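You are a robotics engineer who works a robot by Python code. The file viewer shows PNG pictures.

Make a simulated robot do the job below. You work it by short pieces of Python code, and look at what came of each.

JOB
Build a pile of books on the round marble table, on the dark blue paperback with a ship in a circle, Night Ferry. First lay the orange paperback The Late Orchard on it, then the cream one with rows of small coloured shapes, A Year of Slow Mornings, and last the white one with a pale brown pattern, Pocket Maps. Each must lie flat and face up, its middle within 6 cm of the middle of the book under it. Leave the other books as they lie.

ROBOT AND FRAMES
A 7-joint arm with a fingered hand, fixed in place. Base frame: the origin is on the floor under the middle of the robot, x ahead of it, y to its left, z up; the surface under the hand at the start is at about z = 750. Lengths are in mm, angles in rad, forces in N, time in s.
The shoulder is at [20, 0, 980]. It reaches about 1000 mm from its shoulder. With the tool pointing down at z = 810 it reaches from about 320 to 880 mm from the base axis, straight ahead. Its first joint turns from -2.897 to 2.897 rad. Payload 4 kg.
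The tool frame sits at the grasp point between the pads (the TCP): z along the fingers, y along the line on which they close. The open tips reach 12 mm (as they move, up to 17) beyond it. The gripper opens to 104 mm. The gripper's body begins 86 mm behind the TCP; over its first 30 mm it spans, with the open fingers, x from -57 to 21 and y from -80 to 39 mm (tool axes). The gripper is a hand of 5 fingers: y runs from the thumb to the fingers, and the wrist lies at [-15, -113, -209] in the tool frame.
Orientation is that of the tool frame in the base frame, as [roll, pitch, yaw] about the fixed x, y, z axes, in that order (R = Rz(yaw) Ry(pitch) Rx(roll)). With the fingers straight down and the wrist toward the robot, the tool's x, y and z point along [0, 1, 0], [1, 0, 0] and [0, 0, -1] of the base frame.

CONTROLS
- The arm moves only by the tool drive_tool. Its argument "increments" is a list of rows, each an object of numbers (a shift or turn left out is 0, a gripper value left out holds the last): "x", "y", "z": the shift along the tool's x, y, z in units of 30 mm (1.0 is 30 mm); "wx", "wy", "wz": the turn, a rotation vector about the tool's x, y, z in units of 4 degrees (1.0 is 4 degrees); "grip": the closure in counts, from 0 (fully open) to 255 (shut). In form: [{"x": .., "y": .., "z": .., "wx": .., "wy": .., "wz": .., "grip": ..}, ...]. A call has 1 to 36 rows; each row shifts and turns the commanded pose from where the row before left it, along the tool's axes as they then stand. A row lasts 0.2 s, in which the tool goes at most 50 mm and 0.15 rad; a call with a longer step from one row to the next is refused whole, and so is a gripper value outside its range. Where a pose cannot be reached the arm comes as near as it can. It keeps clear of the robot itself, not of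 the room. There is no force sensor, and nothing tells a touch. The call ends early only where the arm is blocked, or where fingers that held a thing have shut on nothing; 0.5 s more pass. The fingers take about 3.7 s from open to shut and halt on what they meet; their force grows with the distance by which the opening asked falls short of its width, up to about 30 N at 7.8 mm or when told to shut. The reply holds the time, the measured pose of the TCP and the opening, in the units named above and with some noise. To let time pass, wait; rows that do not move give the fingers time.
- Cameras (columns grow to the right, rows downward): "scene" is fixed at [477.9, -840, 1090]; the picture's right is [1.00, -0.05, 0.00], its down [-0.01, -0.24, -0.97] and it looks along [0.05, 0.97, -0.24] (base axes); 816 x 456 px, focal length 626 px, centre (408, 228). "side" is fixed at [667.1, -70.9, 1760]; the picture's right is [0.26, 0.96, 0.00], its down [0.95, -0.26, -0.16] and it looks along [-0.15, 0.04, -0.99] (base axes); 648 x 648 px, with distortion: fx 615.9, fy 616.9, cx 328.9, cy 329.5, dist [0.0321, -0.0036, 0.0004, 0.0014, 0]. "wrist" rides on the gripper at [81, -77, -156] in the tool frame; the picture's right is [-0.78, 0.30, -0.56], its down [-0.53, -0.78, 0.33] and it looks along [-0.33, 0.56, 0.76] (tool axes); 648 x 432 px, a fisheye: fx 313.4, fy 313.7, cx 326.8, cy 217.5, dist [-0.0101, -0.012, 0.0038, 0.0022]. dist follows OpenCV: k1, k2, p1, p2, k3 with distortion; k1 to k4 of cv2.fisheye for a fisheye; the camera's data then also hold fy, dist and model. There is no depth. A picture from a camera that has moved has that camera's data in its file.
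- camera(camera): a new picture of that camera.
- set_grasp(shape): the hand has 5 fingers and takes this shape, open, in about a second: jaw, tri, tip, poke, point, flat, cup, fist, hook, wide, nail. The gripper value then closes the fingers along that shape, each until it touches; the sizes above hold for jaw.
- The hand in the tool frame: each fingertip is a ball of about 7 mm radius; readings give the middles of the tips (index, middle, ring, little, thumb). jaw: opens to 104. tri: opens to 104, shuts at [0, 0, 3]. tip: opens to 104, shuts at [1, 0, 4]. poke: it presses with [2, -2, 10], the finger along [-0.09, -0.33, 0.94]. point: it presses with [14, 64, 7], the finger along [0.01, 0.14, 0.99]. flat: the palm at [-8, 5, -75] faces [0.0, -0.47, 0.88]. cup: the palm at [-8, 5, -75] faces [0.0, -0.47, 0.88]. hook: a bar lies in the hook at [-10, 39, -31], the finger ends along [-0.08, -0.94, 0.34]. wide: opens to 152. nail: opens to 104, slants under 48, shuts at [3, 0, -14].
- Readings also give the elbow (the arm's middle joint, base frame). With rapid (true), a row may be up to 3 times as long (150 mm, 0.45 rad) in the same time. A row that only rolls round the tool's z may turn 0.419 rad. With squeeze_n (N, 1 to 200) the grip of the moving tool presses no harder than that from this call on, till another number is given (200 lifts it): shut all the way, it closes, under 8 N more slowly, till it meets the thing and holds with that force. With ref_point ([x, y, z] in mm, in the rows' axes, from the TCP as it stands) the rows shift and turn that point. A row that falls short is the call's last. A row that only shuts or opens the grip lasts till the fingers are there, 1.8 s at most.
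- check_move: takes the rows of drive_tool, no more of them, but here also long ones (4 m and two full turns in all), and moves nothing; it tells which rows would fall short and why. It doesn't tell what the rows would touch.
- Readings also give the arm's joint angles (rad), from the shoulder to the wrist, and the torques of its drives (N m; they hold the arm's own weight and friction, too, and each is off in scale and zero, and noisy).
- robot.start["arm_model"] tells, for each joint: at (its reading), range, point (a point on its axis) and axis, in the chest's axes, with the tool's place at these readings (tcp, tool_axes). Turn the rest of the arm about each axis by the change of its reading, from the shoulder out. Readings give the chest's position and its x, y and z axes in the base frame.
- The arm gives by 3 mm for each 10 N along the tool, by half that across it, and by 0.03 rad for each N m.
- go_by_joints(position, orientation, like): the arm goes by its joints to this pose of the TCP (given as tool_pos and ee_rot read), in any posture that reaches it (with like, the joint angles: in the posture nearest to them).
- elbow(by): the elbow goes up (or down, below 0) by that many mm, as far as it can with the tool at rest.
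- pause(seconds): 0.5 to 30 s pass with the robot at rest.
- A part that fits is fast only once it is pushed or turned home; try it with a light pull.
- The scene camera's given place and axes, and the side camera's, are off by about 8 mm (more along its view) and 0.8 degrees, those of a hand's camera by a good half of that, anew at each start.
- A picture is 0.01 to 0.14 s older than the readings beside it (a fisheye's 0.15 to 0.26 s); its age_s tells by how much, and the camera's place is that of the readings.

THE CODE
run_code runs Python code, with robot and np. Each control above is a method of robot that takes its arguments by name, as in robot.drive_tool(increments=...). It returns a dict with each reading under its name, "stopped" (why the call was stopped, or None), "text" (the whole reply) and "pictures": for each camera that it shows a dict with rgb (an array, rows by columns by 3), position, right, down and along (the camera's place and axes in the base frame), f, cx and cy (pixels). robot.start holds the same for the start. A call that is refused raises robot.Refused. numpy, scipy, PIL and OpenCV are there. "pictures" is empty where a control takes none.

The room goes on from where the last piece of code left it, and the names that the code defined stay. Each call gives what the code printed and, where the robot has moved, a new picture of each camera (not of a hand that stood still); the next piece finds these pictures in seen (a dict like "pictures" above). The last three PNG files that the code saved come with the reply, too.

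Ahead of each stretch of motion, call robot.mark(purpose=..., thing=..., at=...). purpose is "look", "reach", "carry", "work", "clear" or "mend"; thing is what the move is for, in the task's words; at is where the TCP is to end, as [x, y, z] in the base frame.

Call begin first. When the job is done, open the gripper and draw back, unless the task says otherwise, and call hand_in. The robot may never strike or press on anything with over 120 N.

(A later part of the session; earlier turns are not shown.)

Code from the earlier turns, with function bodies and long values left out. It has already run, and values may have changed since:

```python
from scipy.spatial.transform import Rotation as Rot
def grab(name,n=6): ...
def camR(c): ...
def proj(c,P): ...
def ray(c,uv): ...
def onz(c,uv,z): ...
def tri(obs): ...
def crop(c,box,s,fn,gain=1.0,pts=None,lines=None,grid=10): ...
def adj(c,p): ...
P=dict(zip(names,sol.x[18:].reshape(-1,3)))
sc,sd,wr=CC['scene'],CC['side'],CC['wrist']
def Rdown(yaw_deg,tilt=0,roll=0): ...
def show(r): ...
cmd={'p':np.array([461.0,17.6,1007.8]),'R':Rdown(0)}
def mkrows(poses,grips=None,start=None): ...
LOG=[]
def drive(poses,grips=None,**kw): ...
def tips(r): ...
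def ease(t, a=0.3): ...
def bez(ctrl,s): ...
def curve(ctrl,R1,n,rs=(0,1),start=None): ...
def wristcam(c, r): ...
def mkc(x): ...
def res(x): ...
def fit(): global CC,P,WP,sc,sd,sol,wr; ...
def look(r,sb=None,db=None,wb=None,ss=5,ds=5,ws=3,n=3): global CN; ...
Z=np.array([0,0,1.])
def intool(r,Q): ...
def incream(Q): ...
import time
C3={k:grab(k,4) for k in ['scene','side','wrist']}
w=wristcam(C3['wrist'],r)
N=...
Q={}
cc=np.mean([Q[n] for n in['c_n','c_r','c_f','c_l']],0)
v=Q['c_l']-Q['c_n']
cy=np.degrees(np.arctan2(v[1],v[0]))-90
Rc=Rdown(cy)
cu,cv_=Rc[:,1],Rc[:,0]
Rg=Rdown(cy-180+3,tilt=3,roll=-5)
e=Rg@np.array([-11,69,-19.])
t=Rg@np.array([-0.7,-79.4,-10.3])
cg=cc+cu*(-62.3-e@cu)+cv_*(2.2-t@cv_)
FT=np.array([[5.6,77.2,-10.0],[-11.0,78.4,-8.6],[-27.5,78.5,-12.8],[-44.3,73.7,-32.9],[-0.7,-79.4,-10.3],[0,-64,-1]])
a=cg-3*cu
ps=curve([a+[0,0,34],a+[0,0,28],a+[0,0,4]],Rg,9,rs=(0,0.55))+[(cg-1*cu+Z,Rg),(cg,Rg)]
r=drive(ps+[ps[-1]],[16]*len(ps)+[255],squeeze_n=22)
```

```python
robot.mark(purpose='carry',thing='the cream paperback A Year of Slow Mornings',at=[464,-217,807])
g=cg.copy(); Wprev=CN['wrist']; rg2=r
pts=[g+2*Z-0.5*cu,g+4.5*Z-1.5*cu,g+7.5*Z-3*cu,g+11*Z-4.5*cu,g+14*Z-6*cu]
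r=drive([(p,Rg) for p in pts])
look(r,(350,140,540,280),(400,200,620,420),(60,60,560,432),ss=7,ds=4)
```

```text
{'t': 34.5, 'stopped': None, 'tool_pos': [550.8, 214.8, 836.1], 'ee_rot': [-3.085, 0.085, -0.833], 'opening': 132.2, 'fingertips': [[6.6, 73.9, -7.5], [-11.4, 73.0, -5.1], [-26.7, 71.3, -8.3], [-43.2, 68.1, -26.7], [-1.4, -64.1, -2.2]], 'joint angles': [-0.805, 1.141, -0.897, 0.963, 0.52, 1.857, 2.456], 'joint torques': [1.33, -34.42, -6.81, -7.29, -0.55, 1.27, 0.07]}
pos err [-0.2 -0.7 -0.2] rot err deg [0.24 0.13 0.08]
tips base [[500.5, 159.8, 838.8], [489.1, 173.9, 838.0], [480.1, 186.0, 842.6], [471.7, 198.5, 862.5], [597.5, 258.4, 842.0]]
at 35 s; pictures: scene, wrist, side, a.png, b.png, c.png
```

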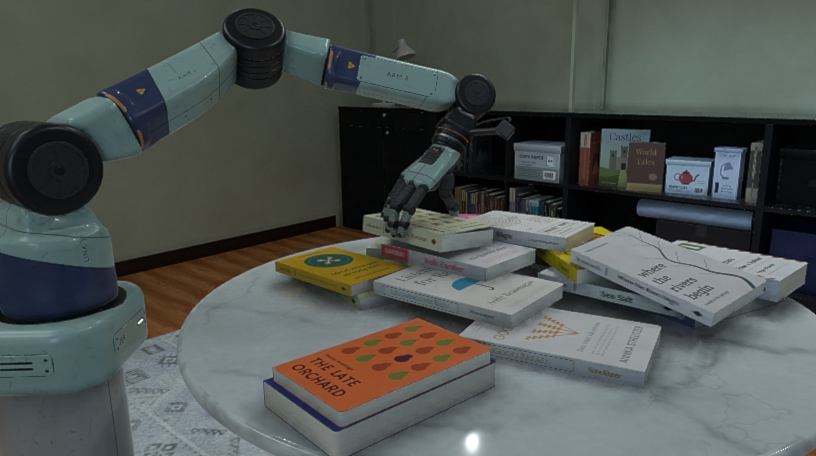

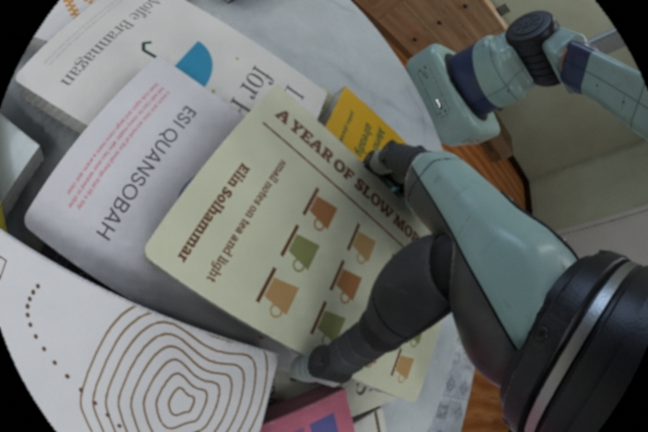

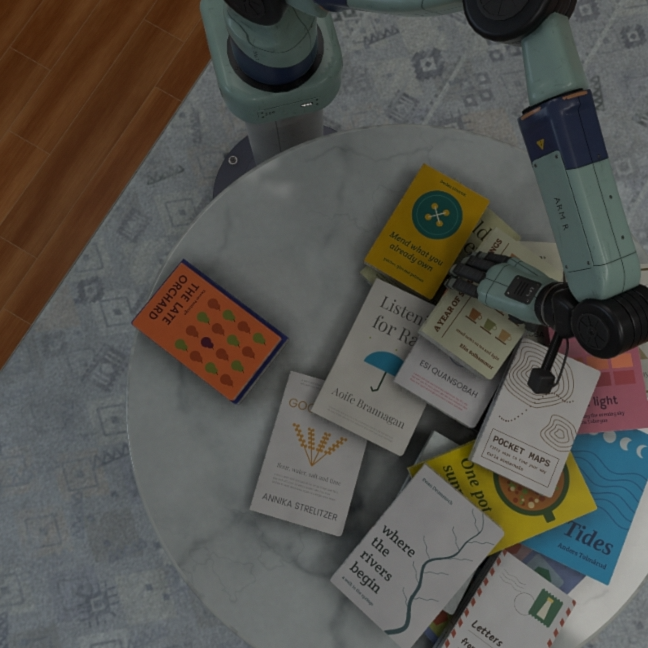

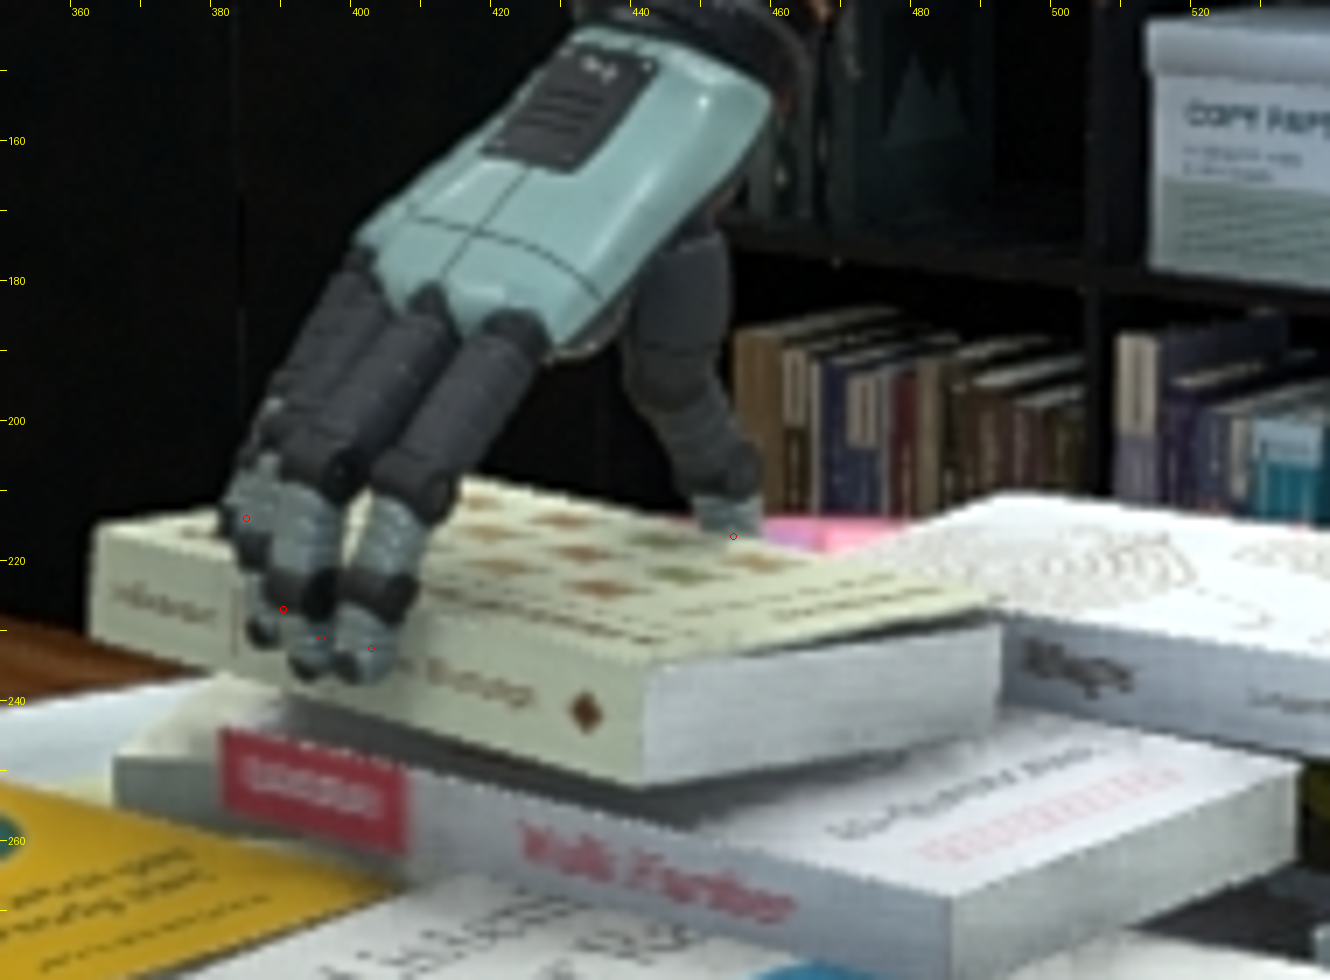

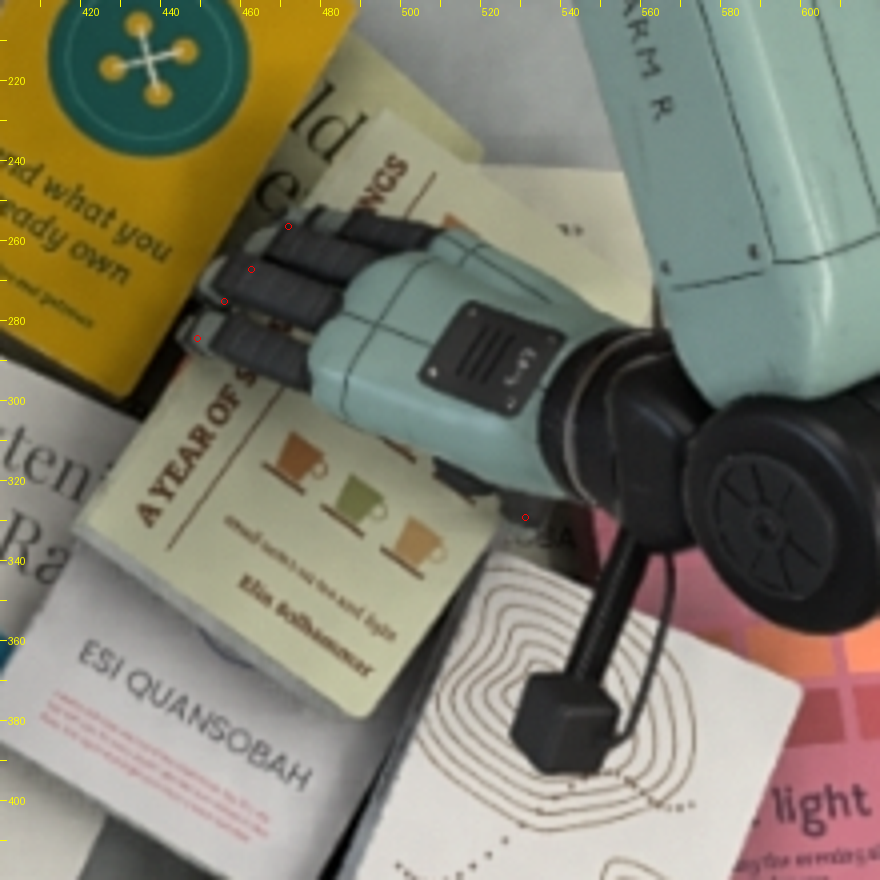

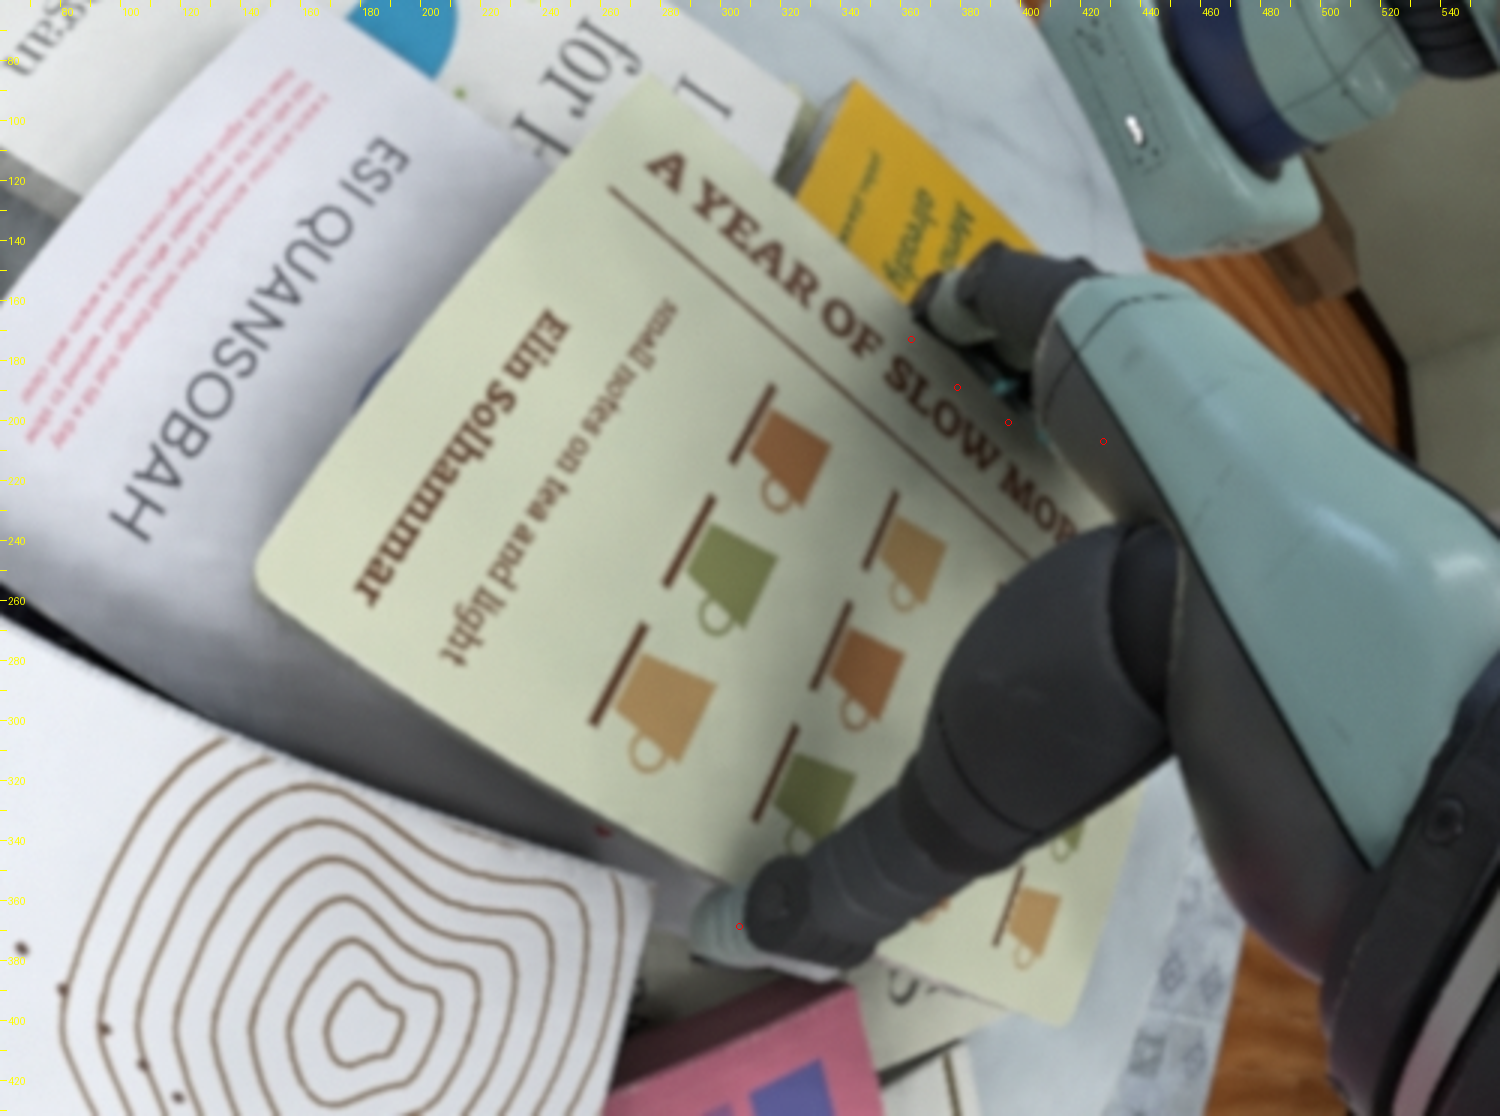

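```python
g=cg.copy()
robot.mark(purpose='mend',thing='the cream paperback A Year of Slow Mornings',at=[float(v) for v in (g-29*cu).round()])
pts=[g+11*Z-6*cu,g+6*Z-7*cu,g+2*Z-9*cu,g+0.7*Z-14*cu,g+0.7*Z-20*cu,g+0.7*Z-26*cu,g+0.5*Z-29*cu]
r=drive([(p,Rg) for p in pts]+[(pts[-1],Rg)]*2,[None]*8+[22])
look(r,(340,140,540,290),(380,190,620,420),(60,60,560,432),ss=7,ds=4)
```

```text
{'t': 37.6, 'stopped': None, 'tool_pos': [533.2, 200.8, 821.7], 'ee_rot': [-3.091, 0.085, -0.834], 'opening': 133.5, 'fingertips': [[6.6, 73.9, -7.5], [-11.4, 74.8, -6.9], [-27.6, 74.4, -9.2], [-43.2, 68.1, -26.7], [0.1, -68.1, -5.3]], 'joint angles': [-0.841, 1.117, -0.899, 1.084, 0.506, 1.785, 2.426], 'joint torques': [0.86, -30.86, -6.12, -5.58, -0.36, 0.82, 0.07]}
pos err [ 0.1 -0.2 -1.1] rot err deg [-0.1   0.13  0.14]
tips base [[482.9, 145.8, 824.9], [470.2, 158.6, 825.8], [459.7, 170.6, 829.4], [454.2, 184.6, 848.5], [583.9, 245.7, 830.4]]
at 38 s; pictures: scene, wrist, side, a.png, b.png, c.png
```

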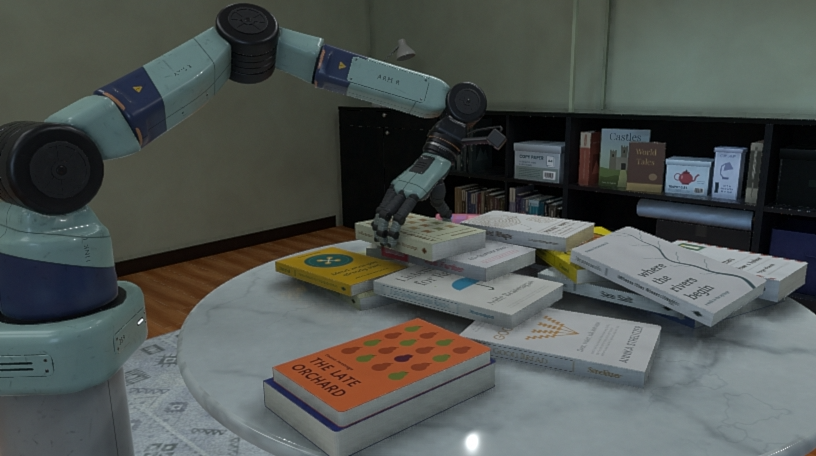

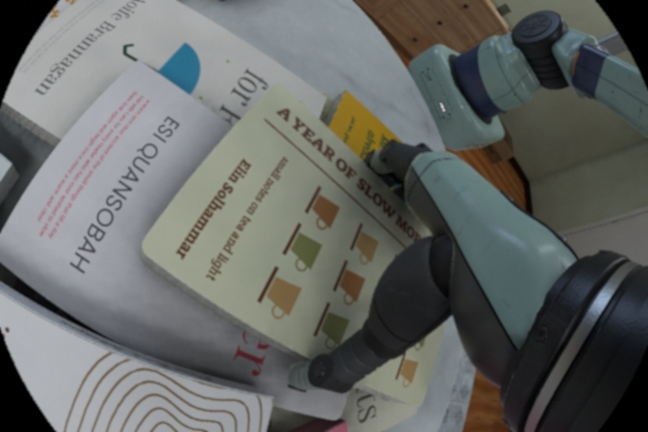

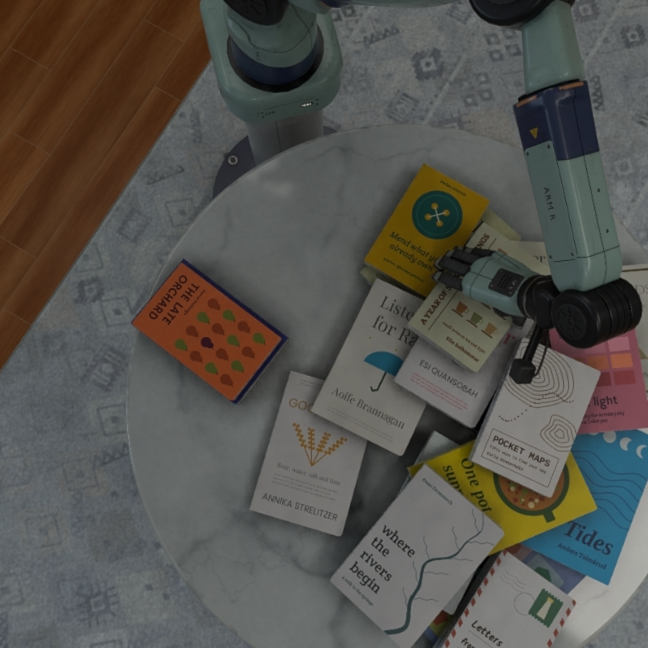

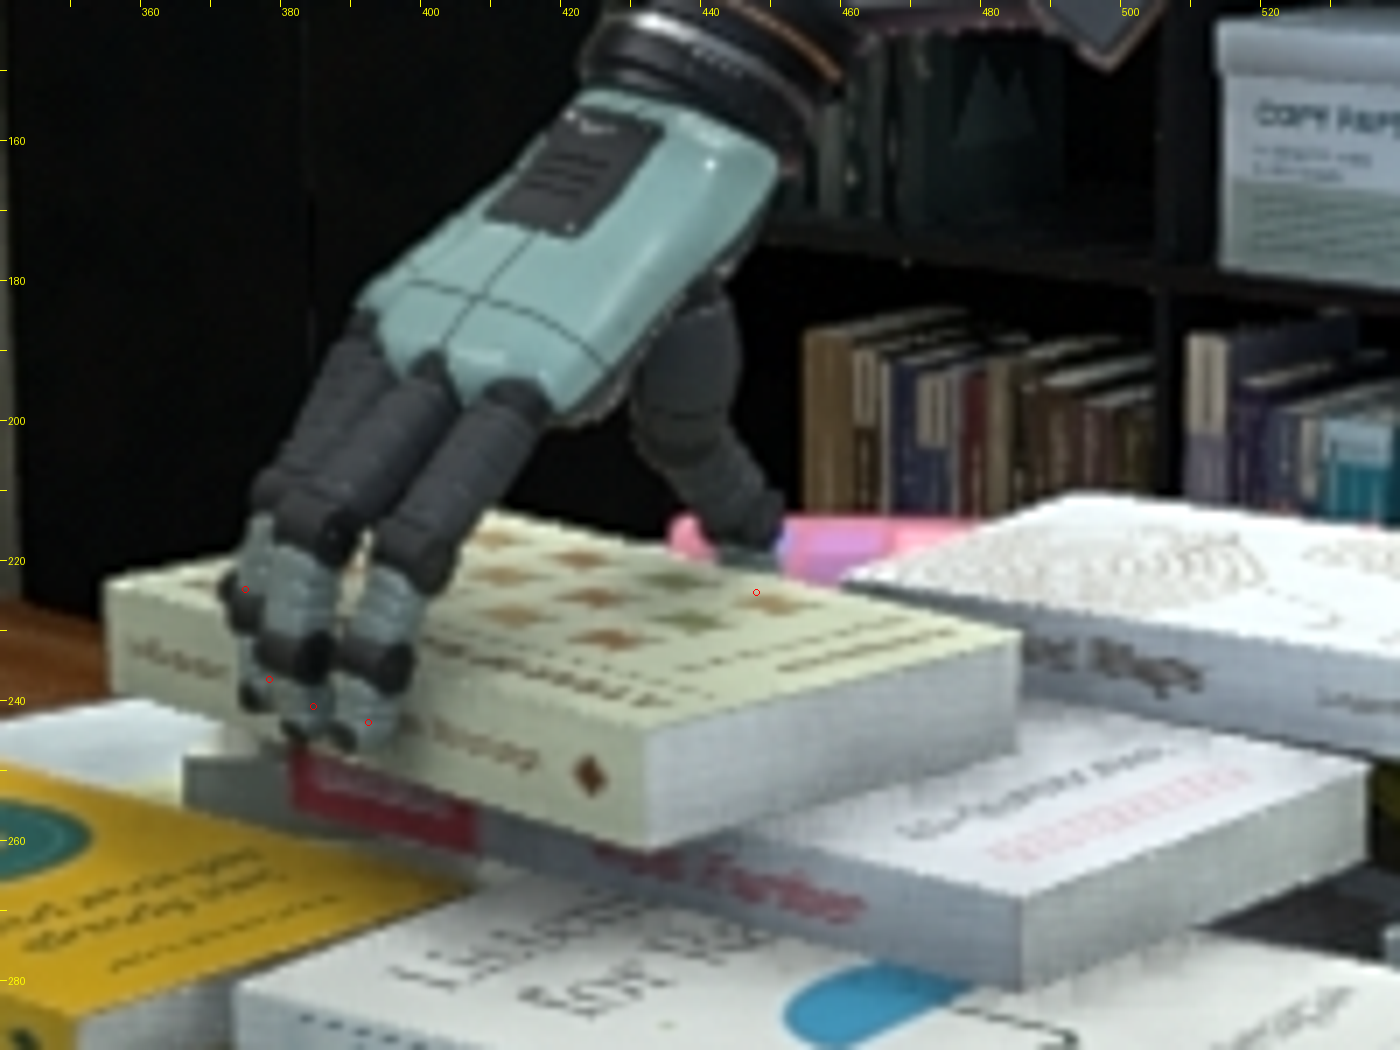

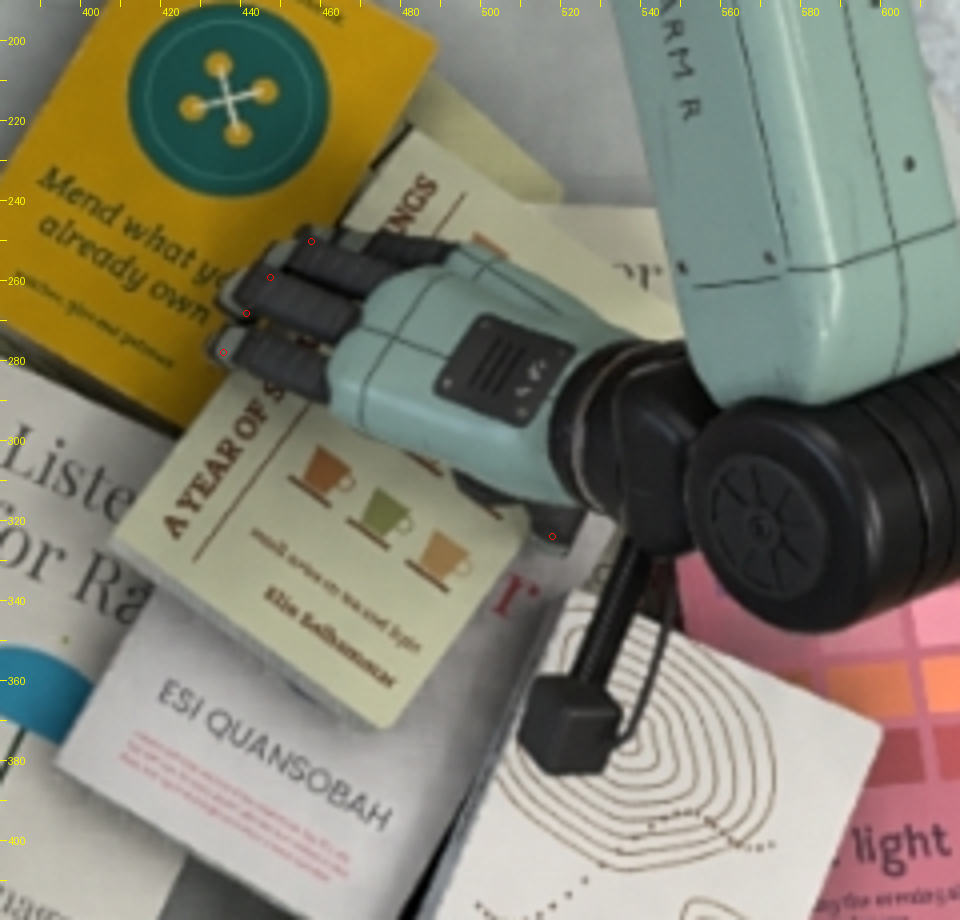

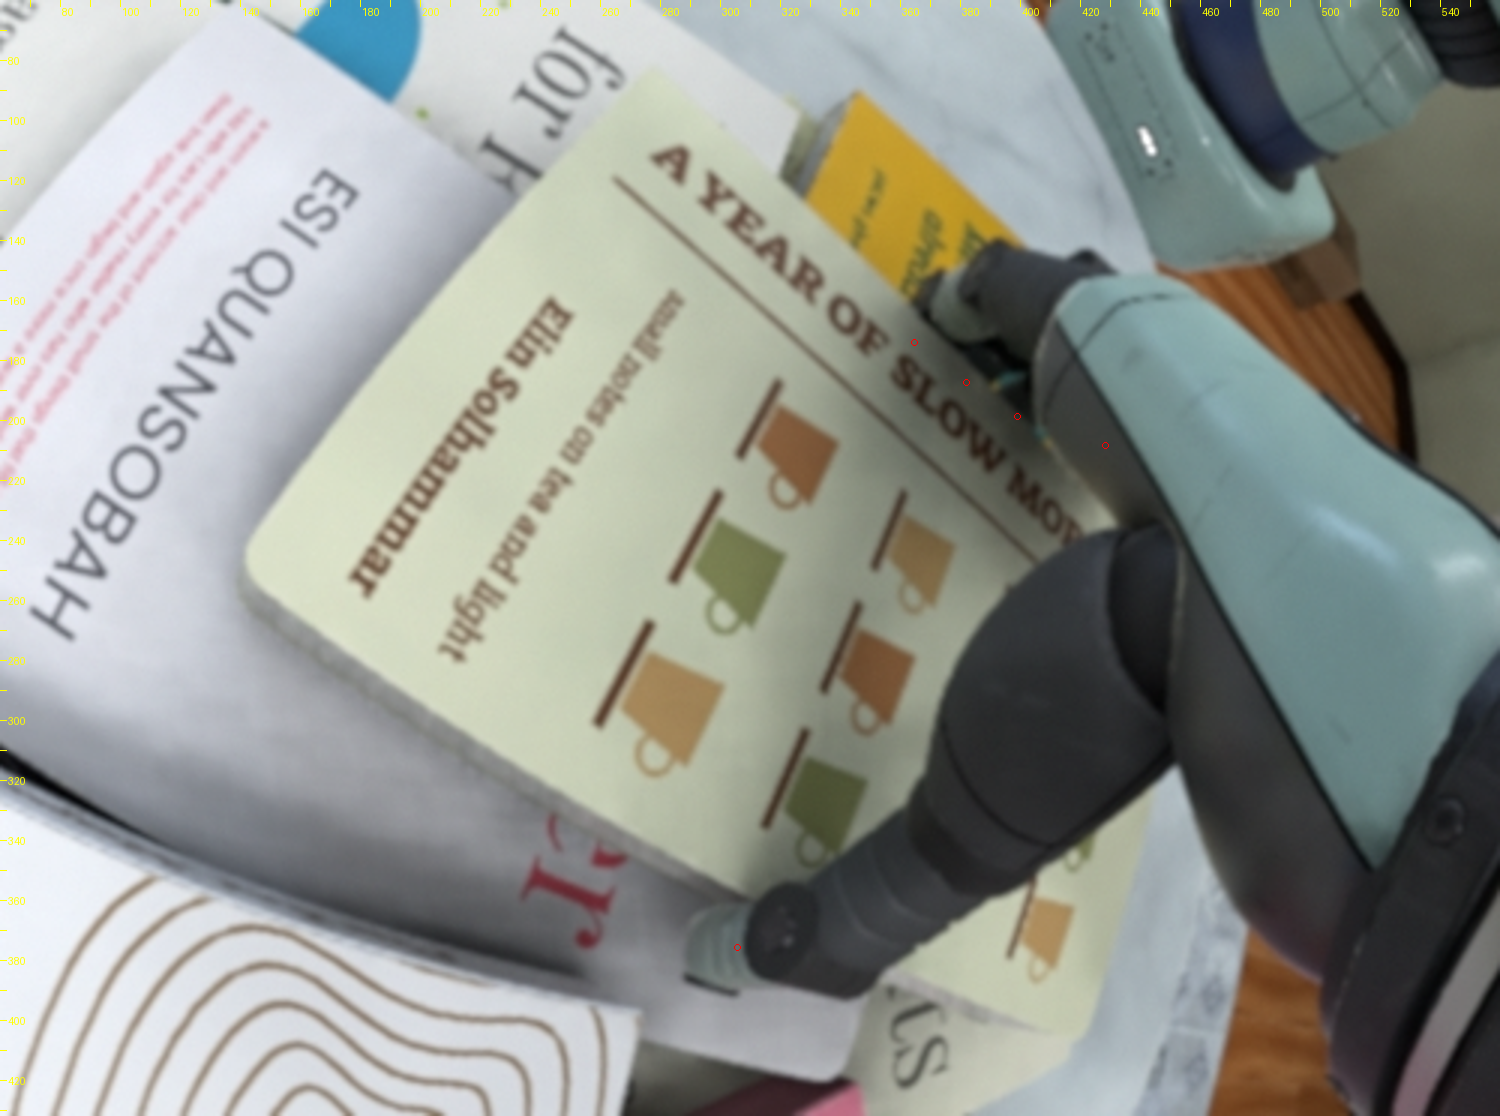

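```python
N={'c_l':[(sc,(354.9,223)),(sd,(482.8,221.3))],'c_n':[(sc,(432.6,244.6)),(sd,(408.2,324))],'c_r':[(sc,(486.5,230.3)),(sd,(477,373.5))]}
for n,o in N.items(): Q[n],e=tri(o); print(n,Q[n].round(1),e)
Q['c_f']=Q['c_l']+Q['c_r']-Q['c_n']
w=wristcam(CN['wrist'],r); print(onz(w,(277.5,81),838.5),onz(w,(138,247),838.5),onz(w,(274,397),835))
cc=np.mean([Q[n] for n in['c_n','c_r','c_f','c_l']],0); v=Q['c_l']-Q['c_n']; cy=np.degrees(np.arctan2(v[1],v[0]))-90
Rc=Rdown(cy); cu,cv_=Rc[:,1],Rc[:,0]; print(cc,cy)
for n in['p_l','p_f','p_n']: print(n,incream(Q[n]))
print([incream(t) for t in tips(r)])
cgA=cc+7*cv_-0.7*cu; cgA[2]=825.3
p0=cmd['p'].copy(); y0=np.degrees(np.arctan2(Rg[1,1],Rg[0,1])); print(y0)
n=26; ps=[(p0,Rg),(p0+6*Z-1*cu,Rg),(p0+17*Z-2*cu,Rg)]
a=p0+17*Z-2*cu; b=cgA+22*Z
for i in range(1,n+1):
    t=i/n; s=float(ease(np.array(t),0.16))
    p=bez([a,a+70*Z,b+60*Z,b],t)[0]
    ps.append((p,Rdown(y0+(cy-y0)*s,tilt=3*(1-s),roll=-5*(1-s))))
rows=mkrows(ps); print(max(np.linalg.norm([q['wx'],q['wy'],q['wz']]) for q in rows)*np.radians(4))
print(robot.check_move(increments=mkrows(ps+[(cgA,Rc)]))['text'])
```

```text
c_l [417.3 237.4 839. ] [array([-0.3, -0. ]), array([0.1, 0.3])]
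c_n [543.5  82.8 838.2] [array([-0.,  0.]), array([ 0., -0.])]
c_r [640.2 161.8 839.2] [array([0.4, 0.1]), array([-0. , -0.5])]
[543.86831775  79.95728319 838.5       ] [642.28300603 158.72551031 838.5       ] [606.96614018 244.90005822 835.        ]
[528.77402542 199.60163468 839.13948583] 39.22177635967955
p_l [ 88.3 -14.5 835. ]
p_f [209.8  12.2 834.2]
p_n [ 127.7 -209.4  834.2]
[array([-69.5, -12.6, 824.9]), array([-71.3,   5.3, 825.8]), array([-71.9,  21.2, 829.4]), array([-67.2,  35.5, 848.5]), array([7.190e+01, 8.000e-01, 8.304e+02])]
-137.90229046193193
0.14159133821848635
every row is in reach
fingertips at the last pose, as now bent (base frame): [[578.0, 255.0, 832.0], [589.0, 243.0, 831.0], [598.0, 230.0, 834.0], [604.0, 214.0, 851.0], [470.0, 160.0, 830.0]]
at 38 s; pictures: scene, wrist, side
```

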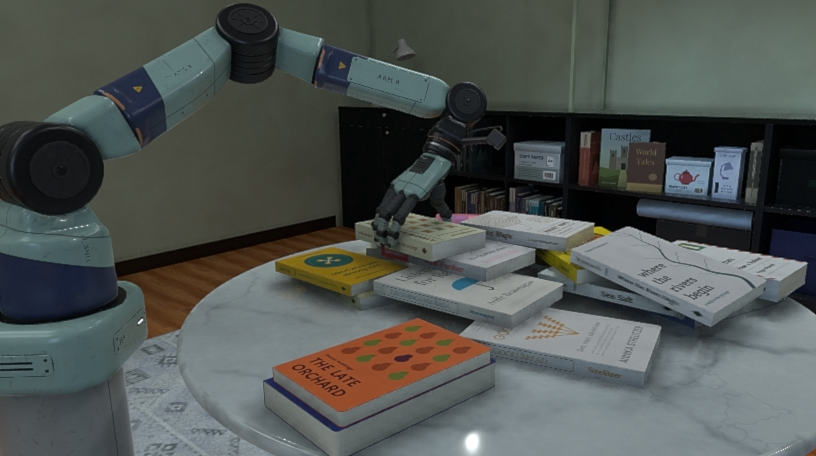

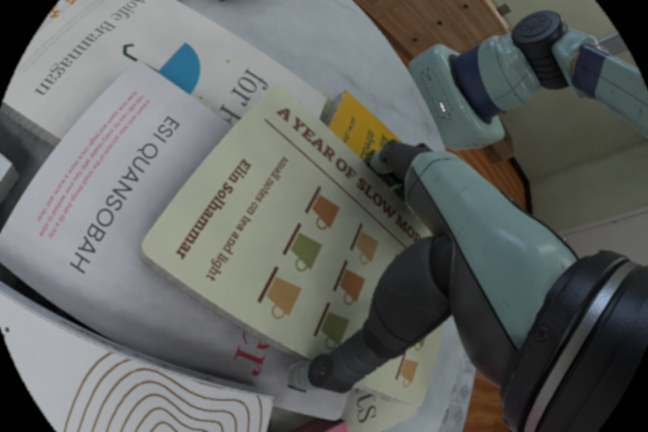

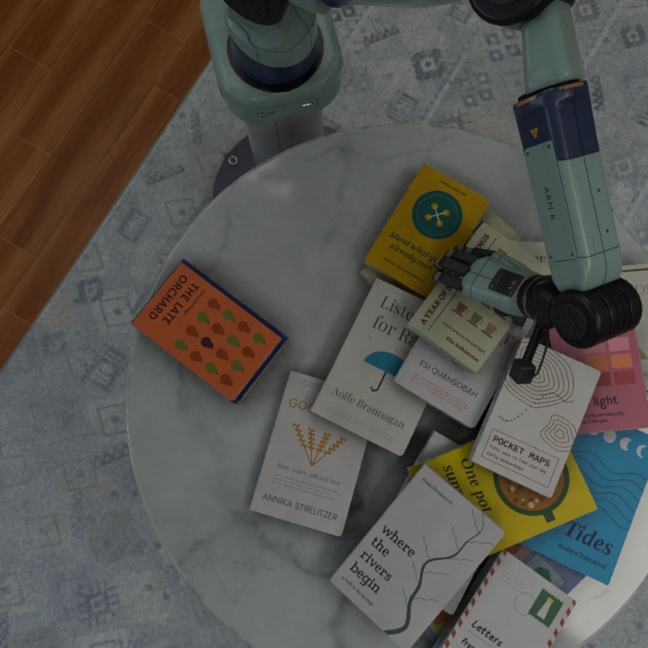

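```python
robot.mark(purpose='mend',thing='the cream paperback A Year of Slow Mornings',at=[float(v) for v in cgA.round()])
r=drive(ps,[4]*20+[24]*(len(ps)-20))
print([incream(t) for t in tips(r)])
look(r,(320,120,540,290),(380,190,620,420),None,ss=6,ds=4)
w=wristcam(CN['wrist'],r); T=tips(r)
crop(CN['wrist'],(60,60,560,432),3,'c.png',1.3,pts=np.r_[proj(w,T),proj(w,[Q[n] for n in('c_n','c_r','c_f','c_l','p_l','p_f','p_n','p_r')])])
```

```text
{'t': 45.1, 'stopped': None, 'tool_pos': [523.9, 203.9, 846.6], 'ee_rot': [3.138, 0.003, 2.255], 'opening': 139.3, 'fingertips': [[5.7, 74.6, -7.1], [-11.3, 75.9, -6.7], [-27.2, 75.4, -11.7], [-42.9, 70.5, -30.4], [-0.3, -76.5, -8.9]], 'joint angles': [0.155, 0.518, 0.536, 1.881, 0.023, 0.204, -0.466], 'joint torques': [1.08, -21.04, 3.39, -8.12, -0.06, -0.86, 0.03]}
pos err [ 0.1 -0.7 -0.7] rot err deg [-0.21 -0.17  0.02]
tips base [[578.1, 255.5, 854.0], [589.8, 243.1, 853.6], [599.5, 230.5, 858.7], [605.5, 215.2, 877.4], [464.8, 155.3, 855.2]]
[array([ 73.5,  12.1, 854. ]), array([ 74.8,  -4.9, 853.6]), array([ 74.3, -20.8, 858.7]), array([ 69.3, -36.4, 877.4]), array([-77.6,   6.2, 855.2])]
at 45 s; pictures: scene, wrist, side, a.png, b.png, c.png
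```

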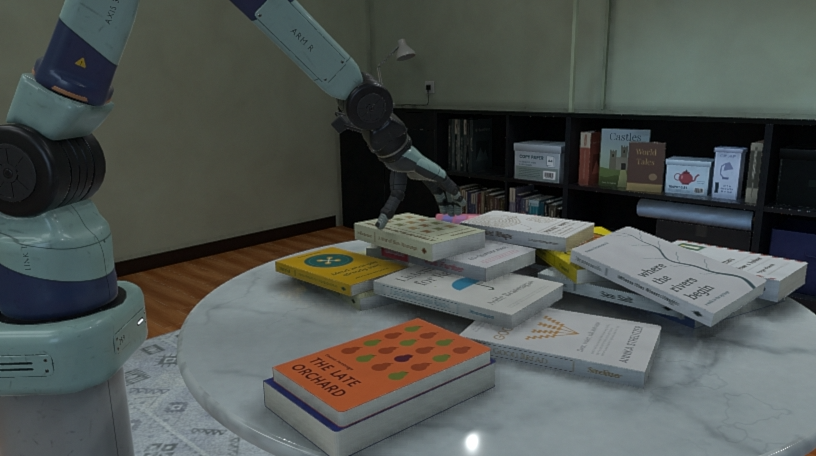

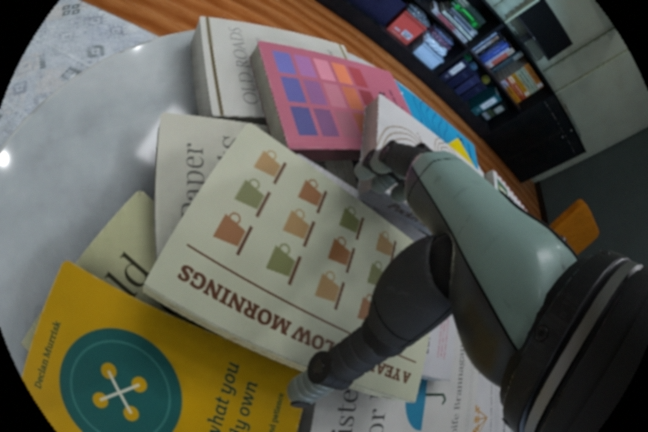

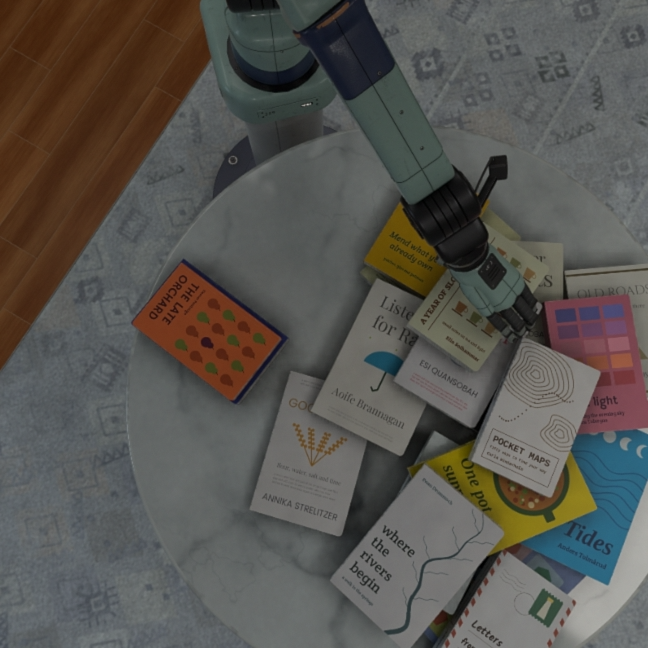

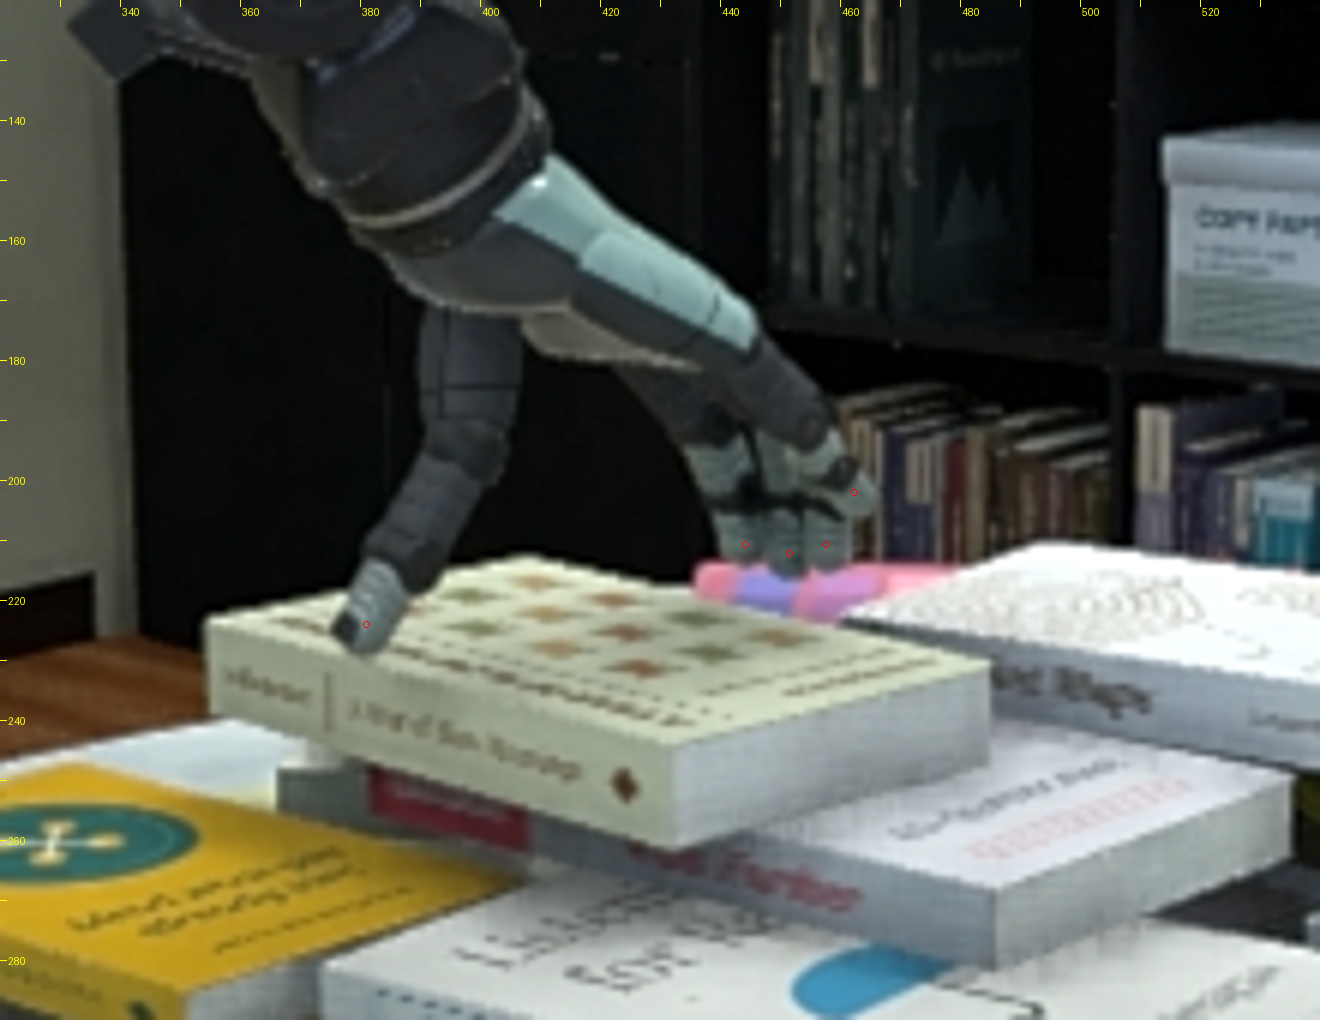

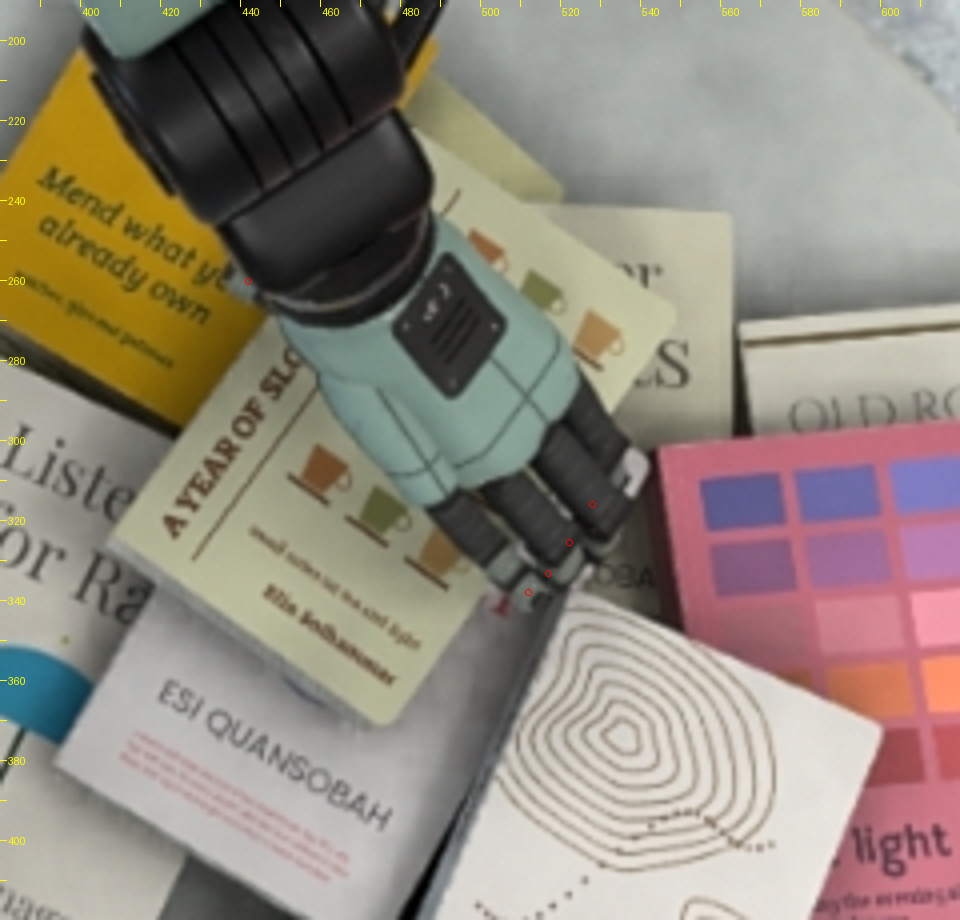

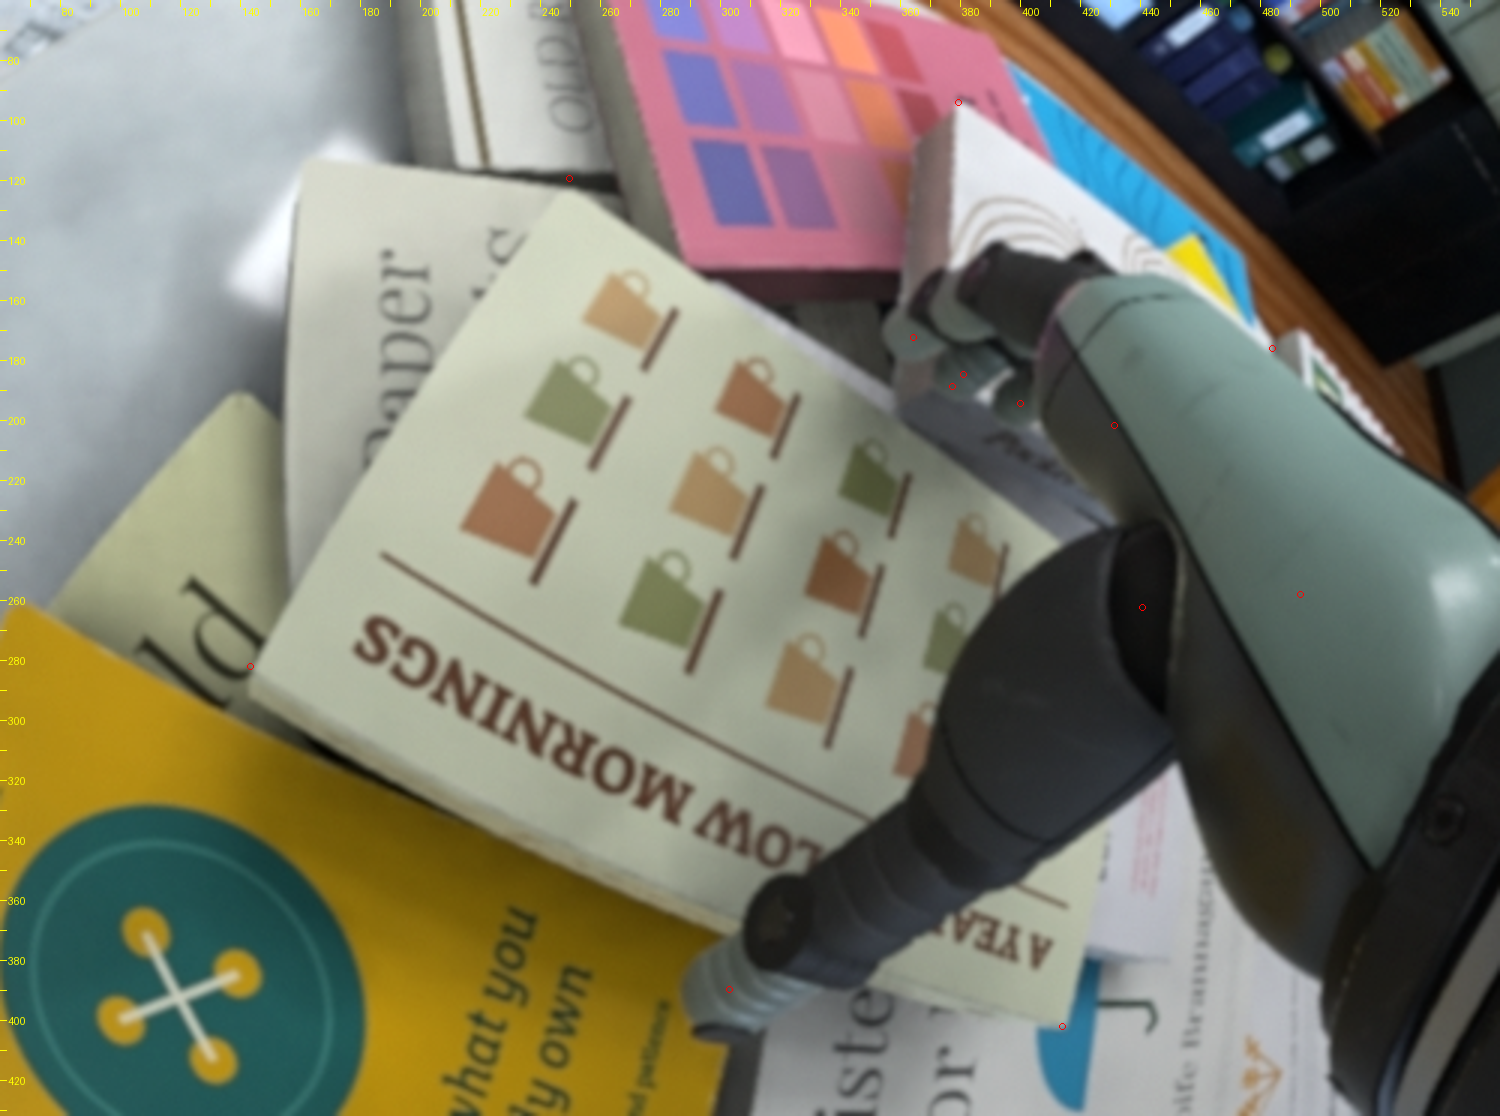

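```python
cgA[2]=826
ps=curve([cgA],Rc,4)
r=drive(ps+[ps[-1]],[None]*4+[255],squeeze_n=25)
print([incream(t) for t in tips(r)])
look(r,(320,130,540,290),None,(60,60,560,432),ss=6)
```

```text
max step 7.5 max turn 0.0
{'t': 47.9, 'stopped': None, 'tool_pos': [525.0, 204.4, 826.1], 'ee_rot': [3.136, 0.001, 2.26], 'opening': 117.4, 'fingertips': [[5.6, 65.7, -1.9], [-11.2, 65.2, 2.1], [-27.8, 64.9, -3.2], [-43.4, 58.2, -18.9], [0.7, -72.1, -3.3]], 'joint angles': [0.145, 0.562, 0.525, 1.888, 0.01, 0.155, -0.473], 'joint torques': [0.92, -18.4, 3.1, -5.1, 0.08, -0.44, 0.11]}
pos err [ 1.2 -0.2  0.1] rot err deg [-0.32 -0.06 -0.27]
tips base [[572.1, 250.5, 828.4], [582.4, 237.2, 824.4], [592.7, 224.2, 829.7], [597.4, 207.9, 845.4], [468.9, 159.1, 829.0]]
[array([ 65.8,  12. , 828.4]), array([ 65.4,  -4.8, 824.4]), array([ 65.1, -21.4, 829.7]), array([ 58.4, -37. , 845.4]), array([-72. ,   6.5, 829. ])]
at 48 s; pictures: scene, wrist, side, a.png, c.png
```

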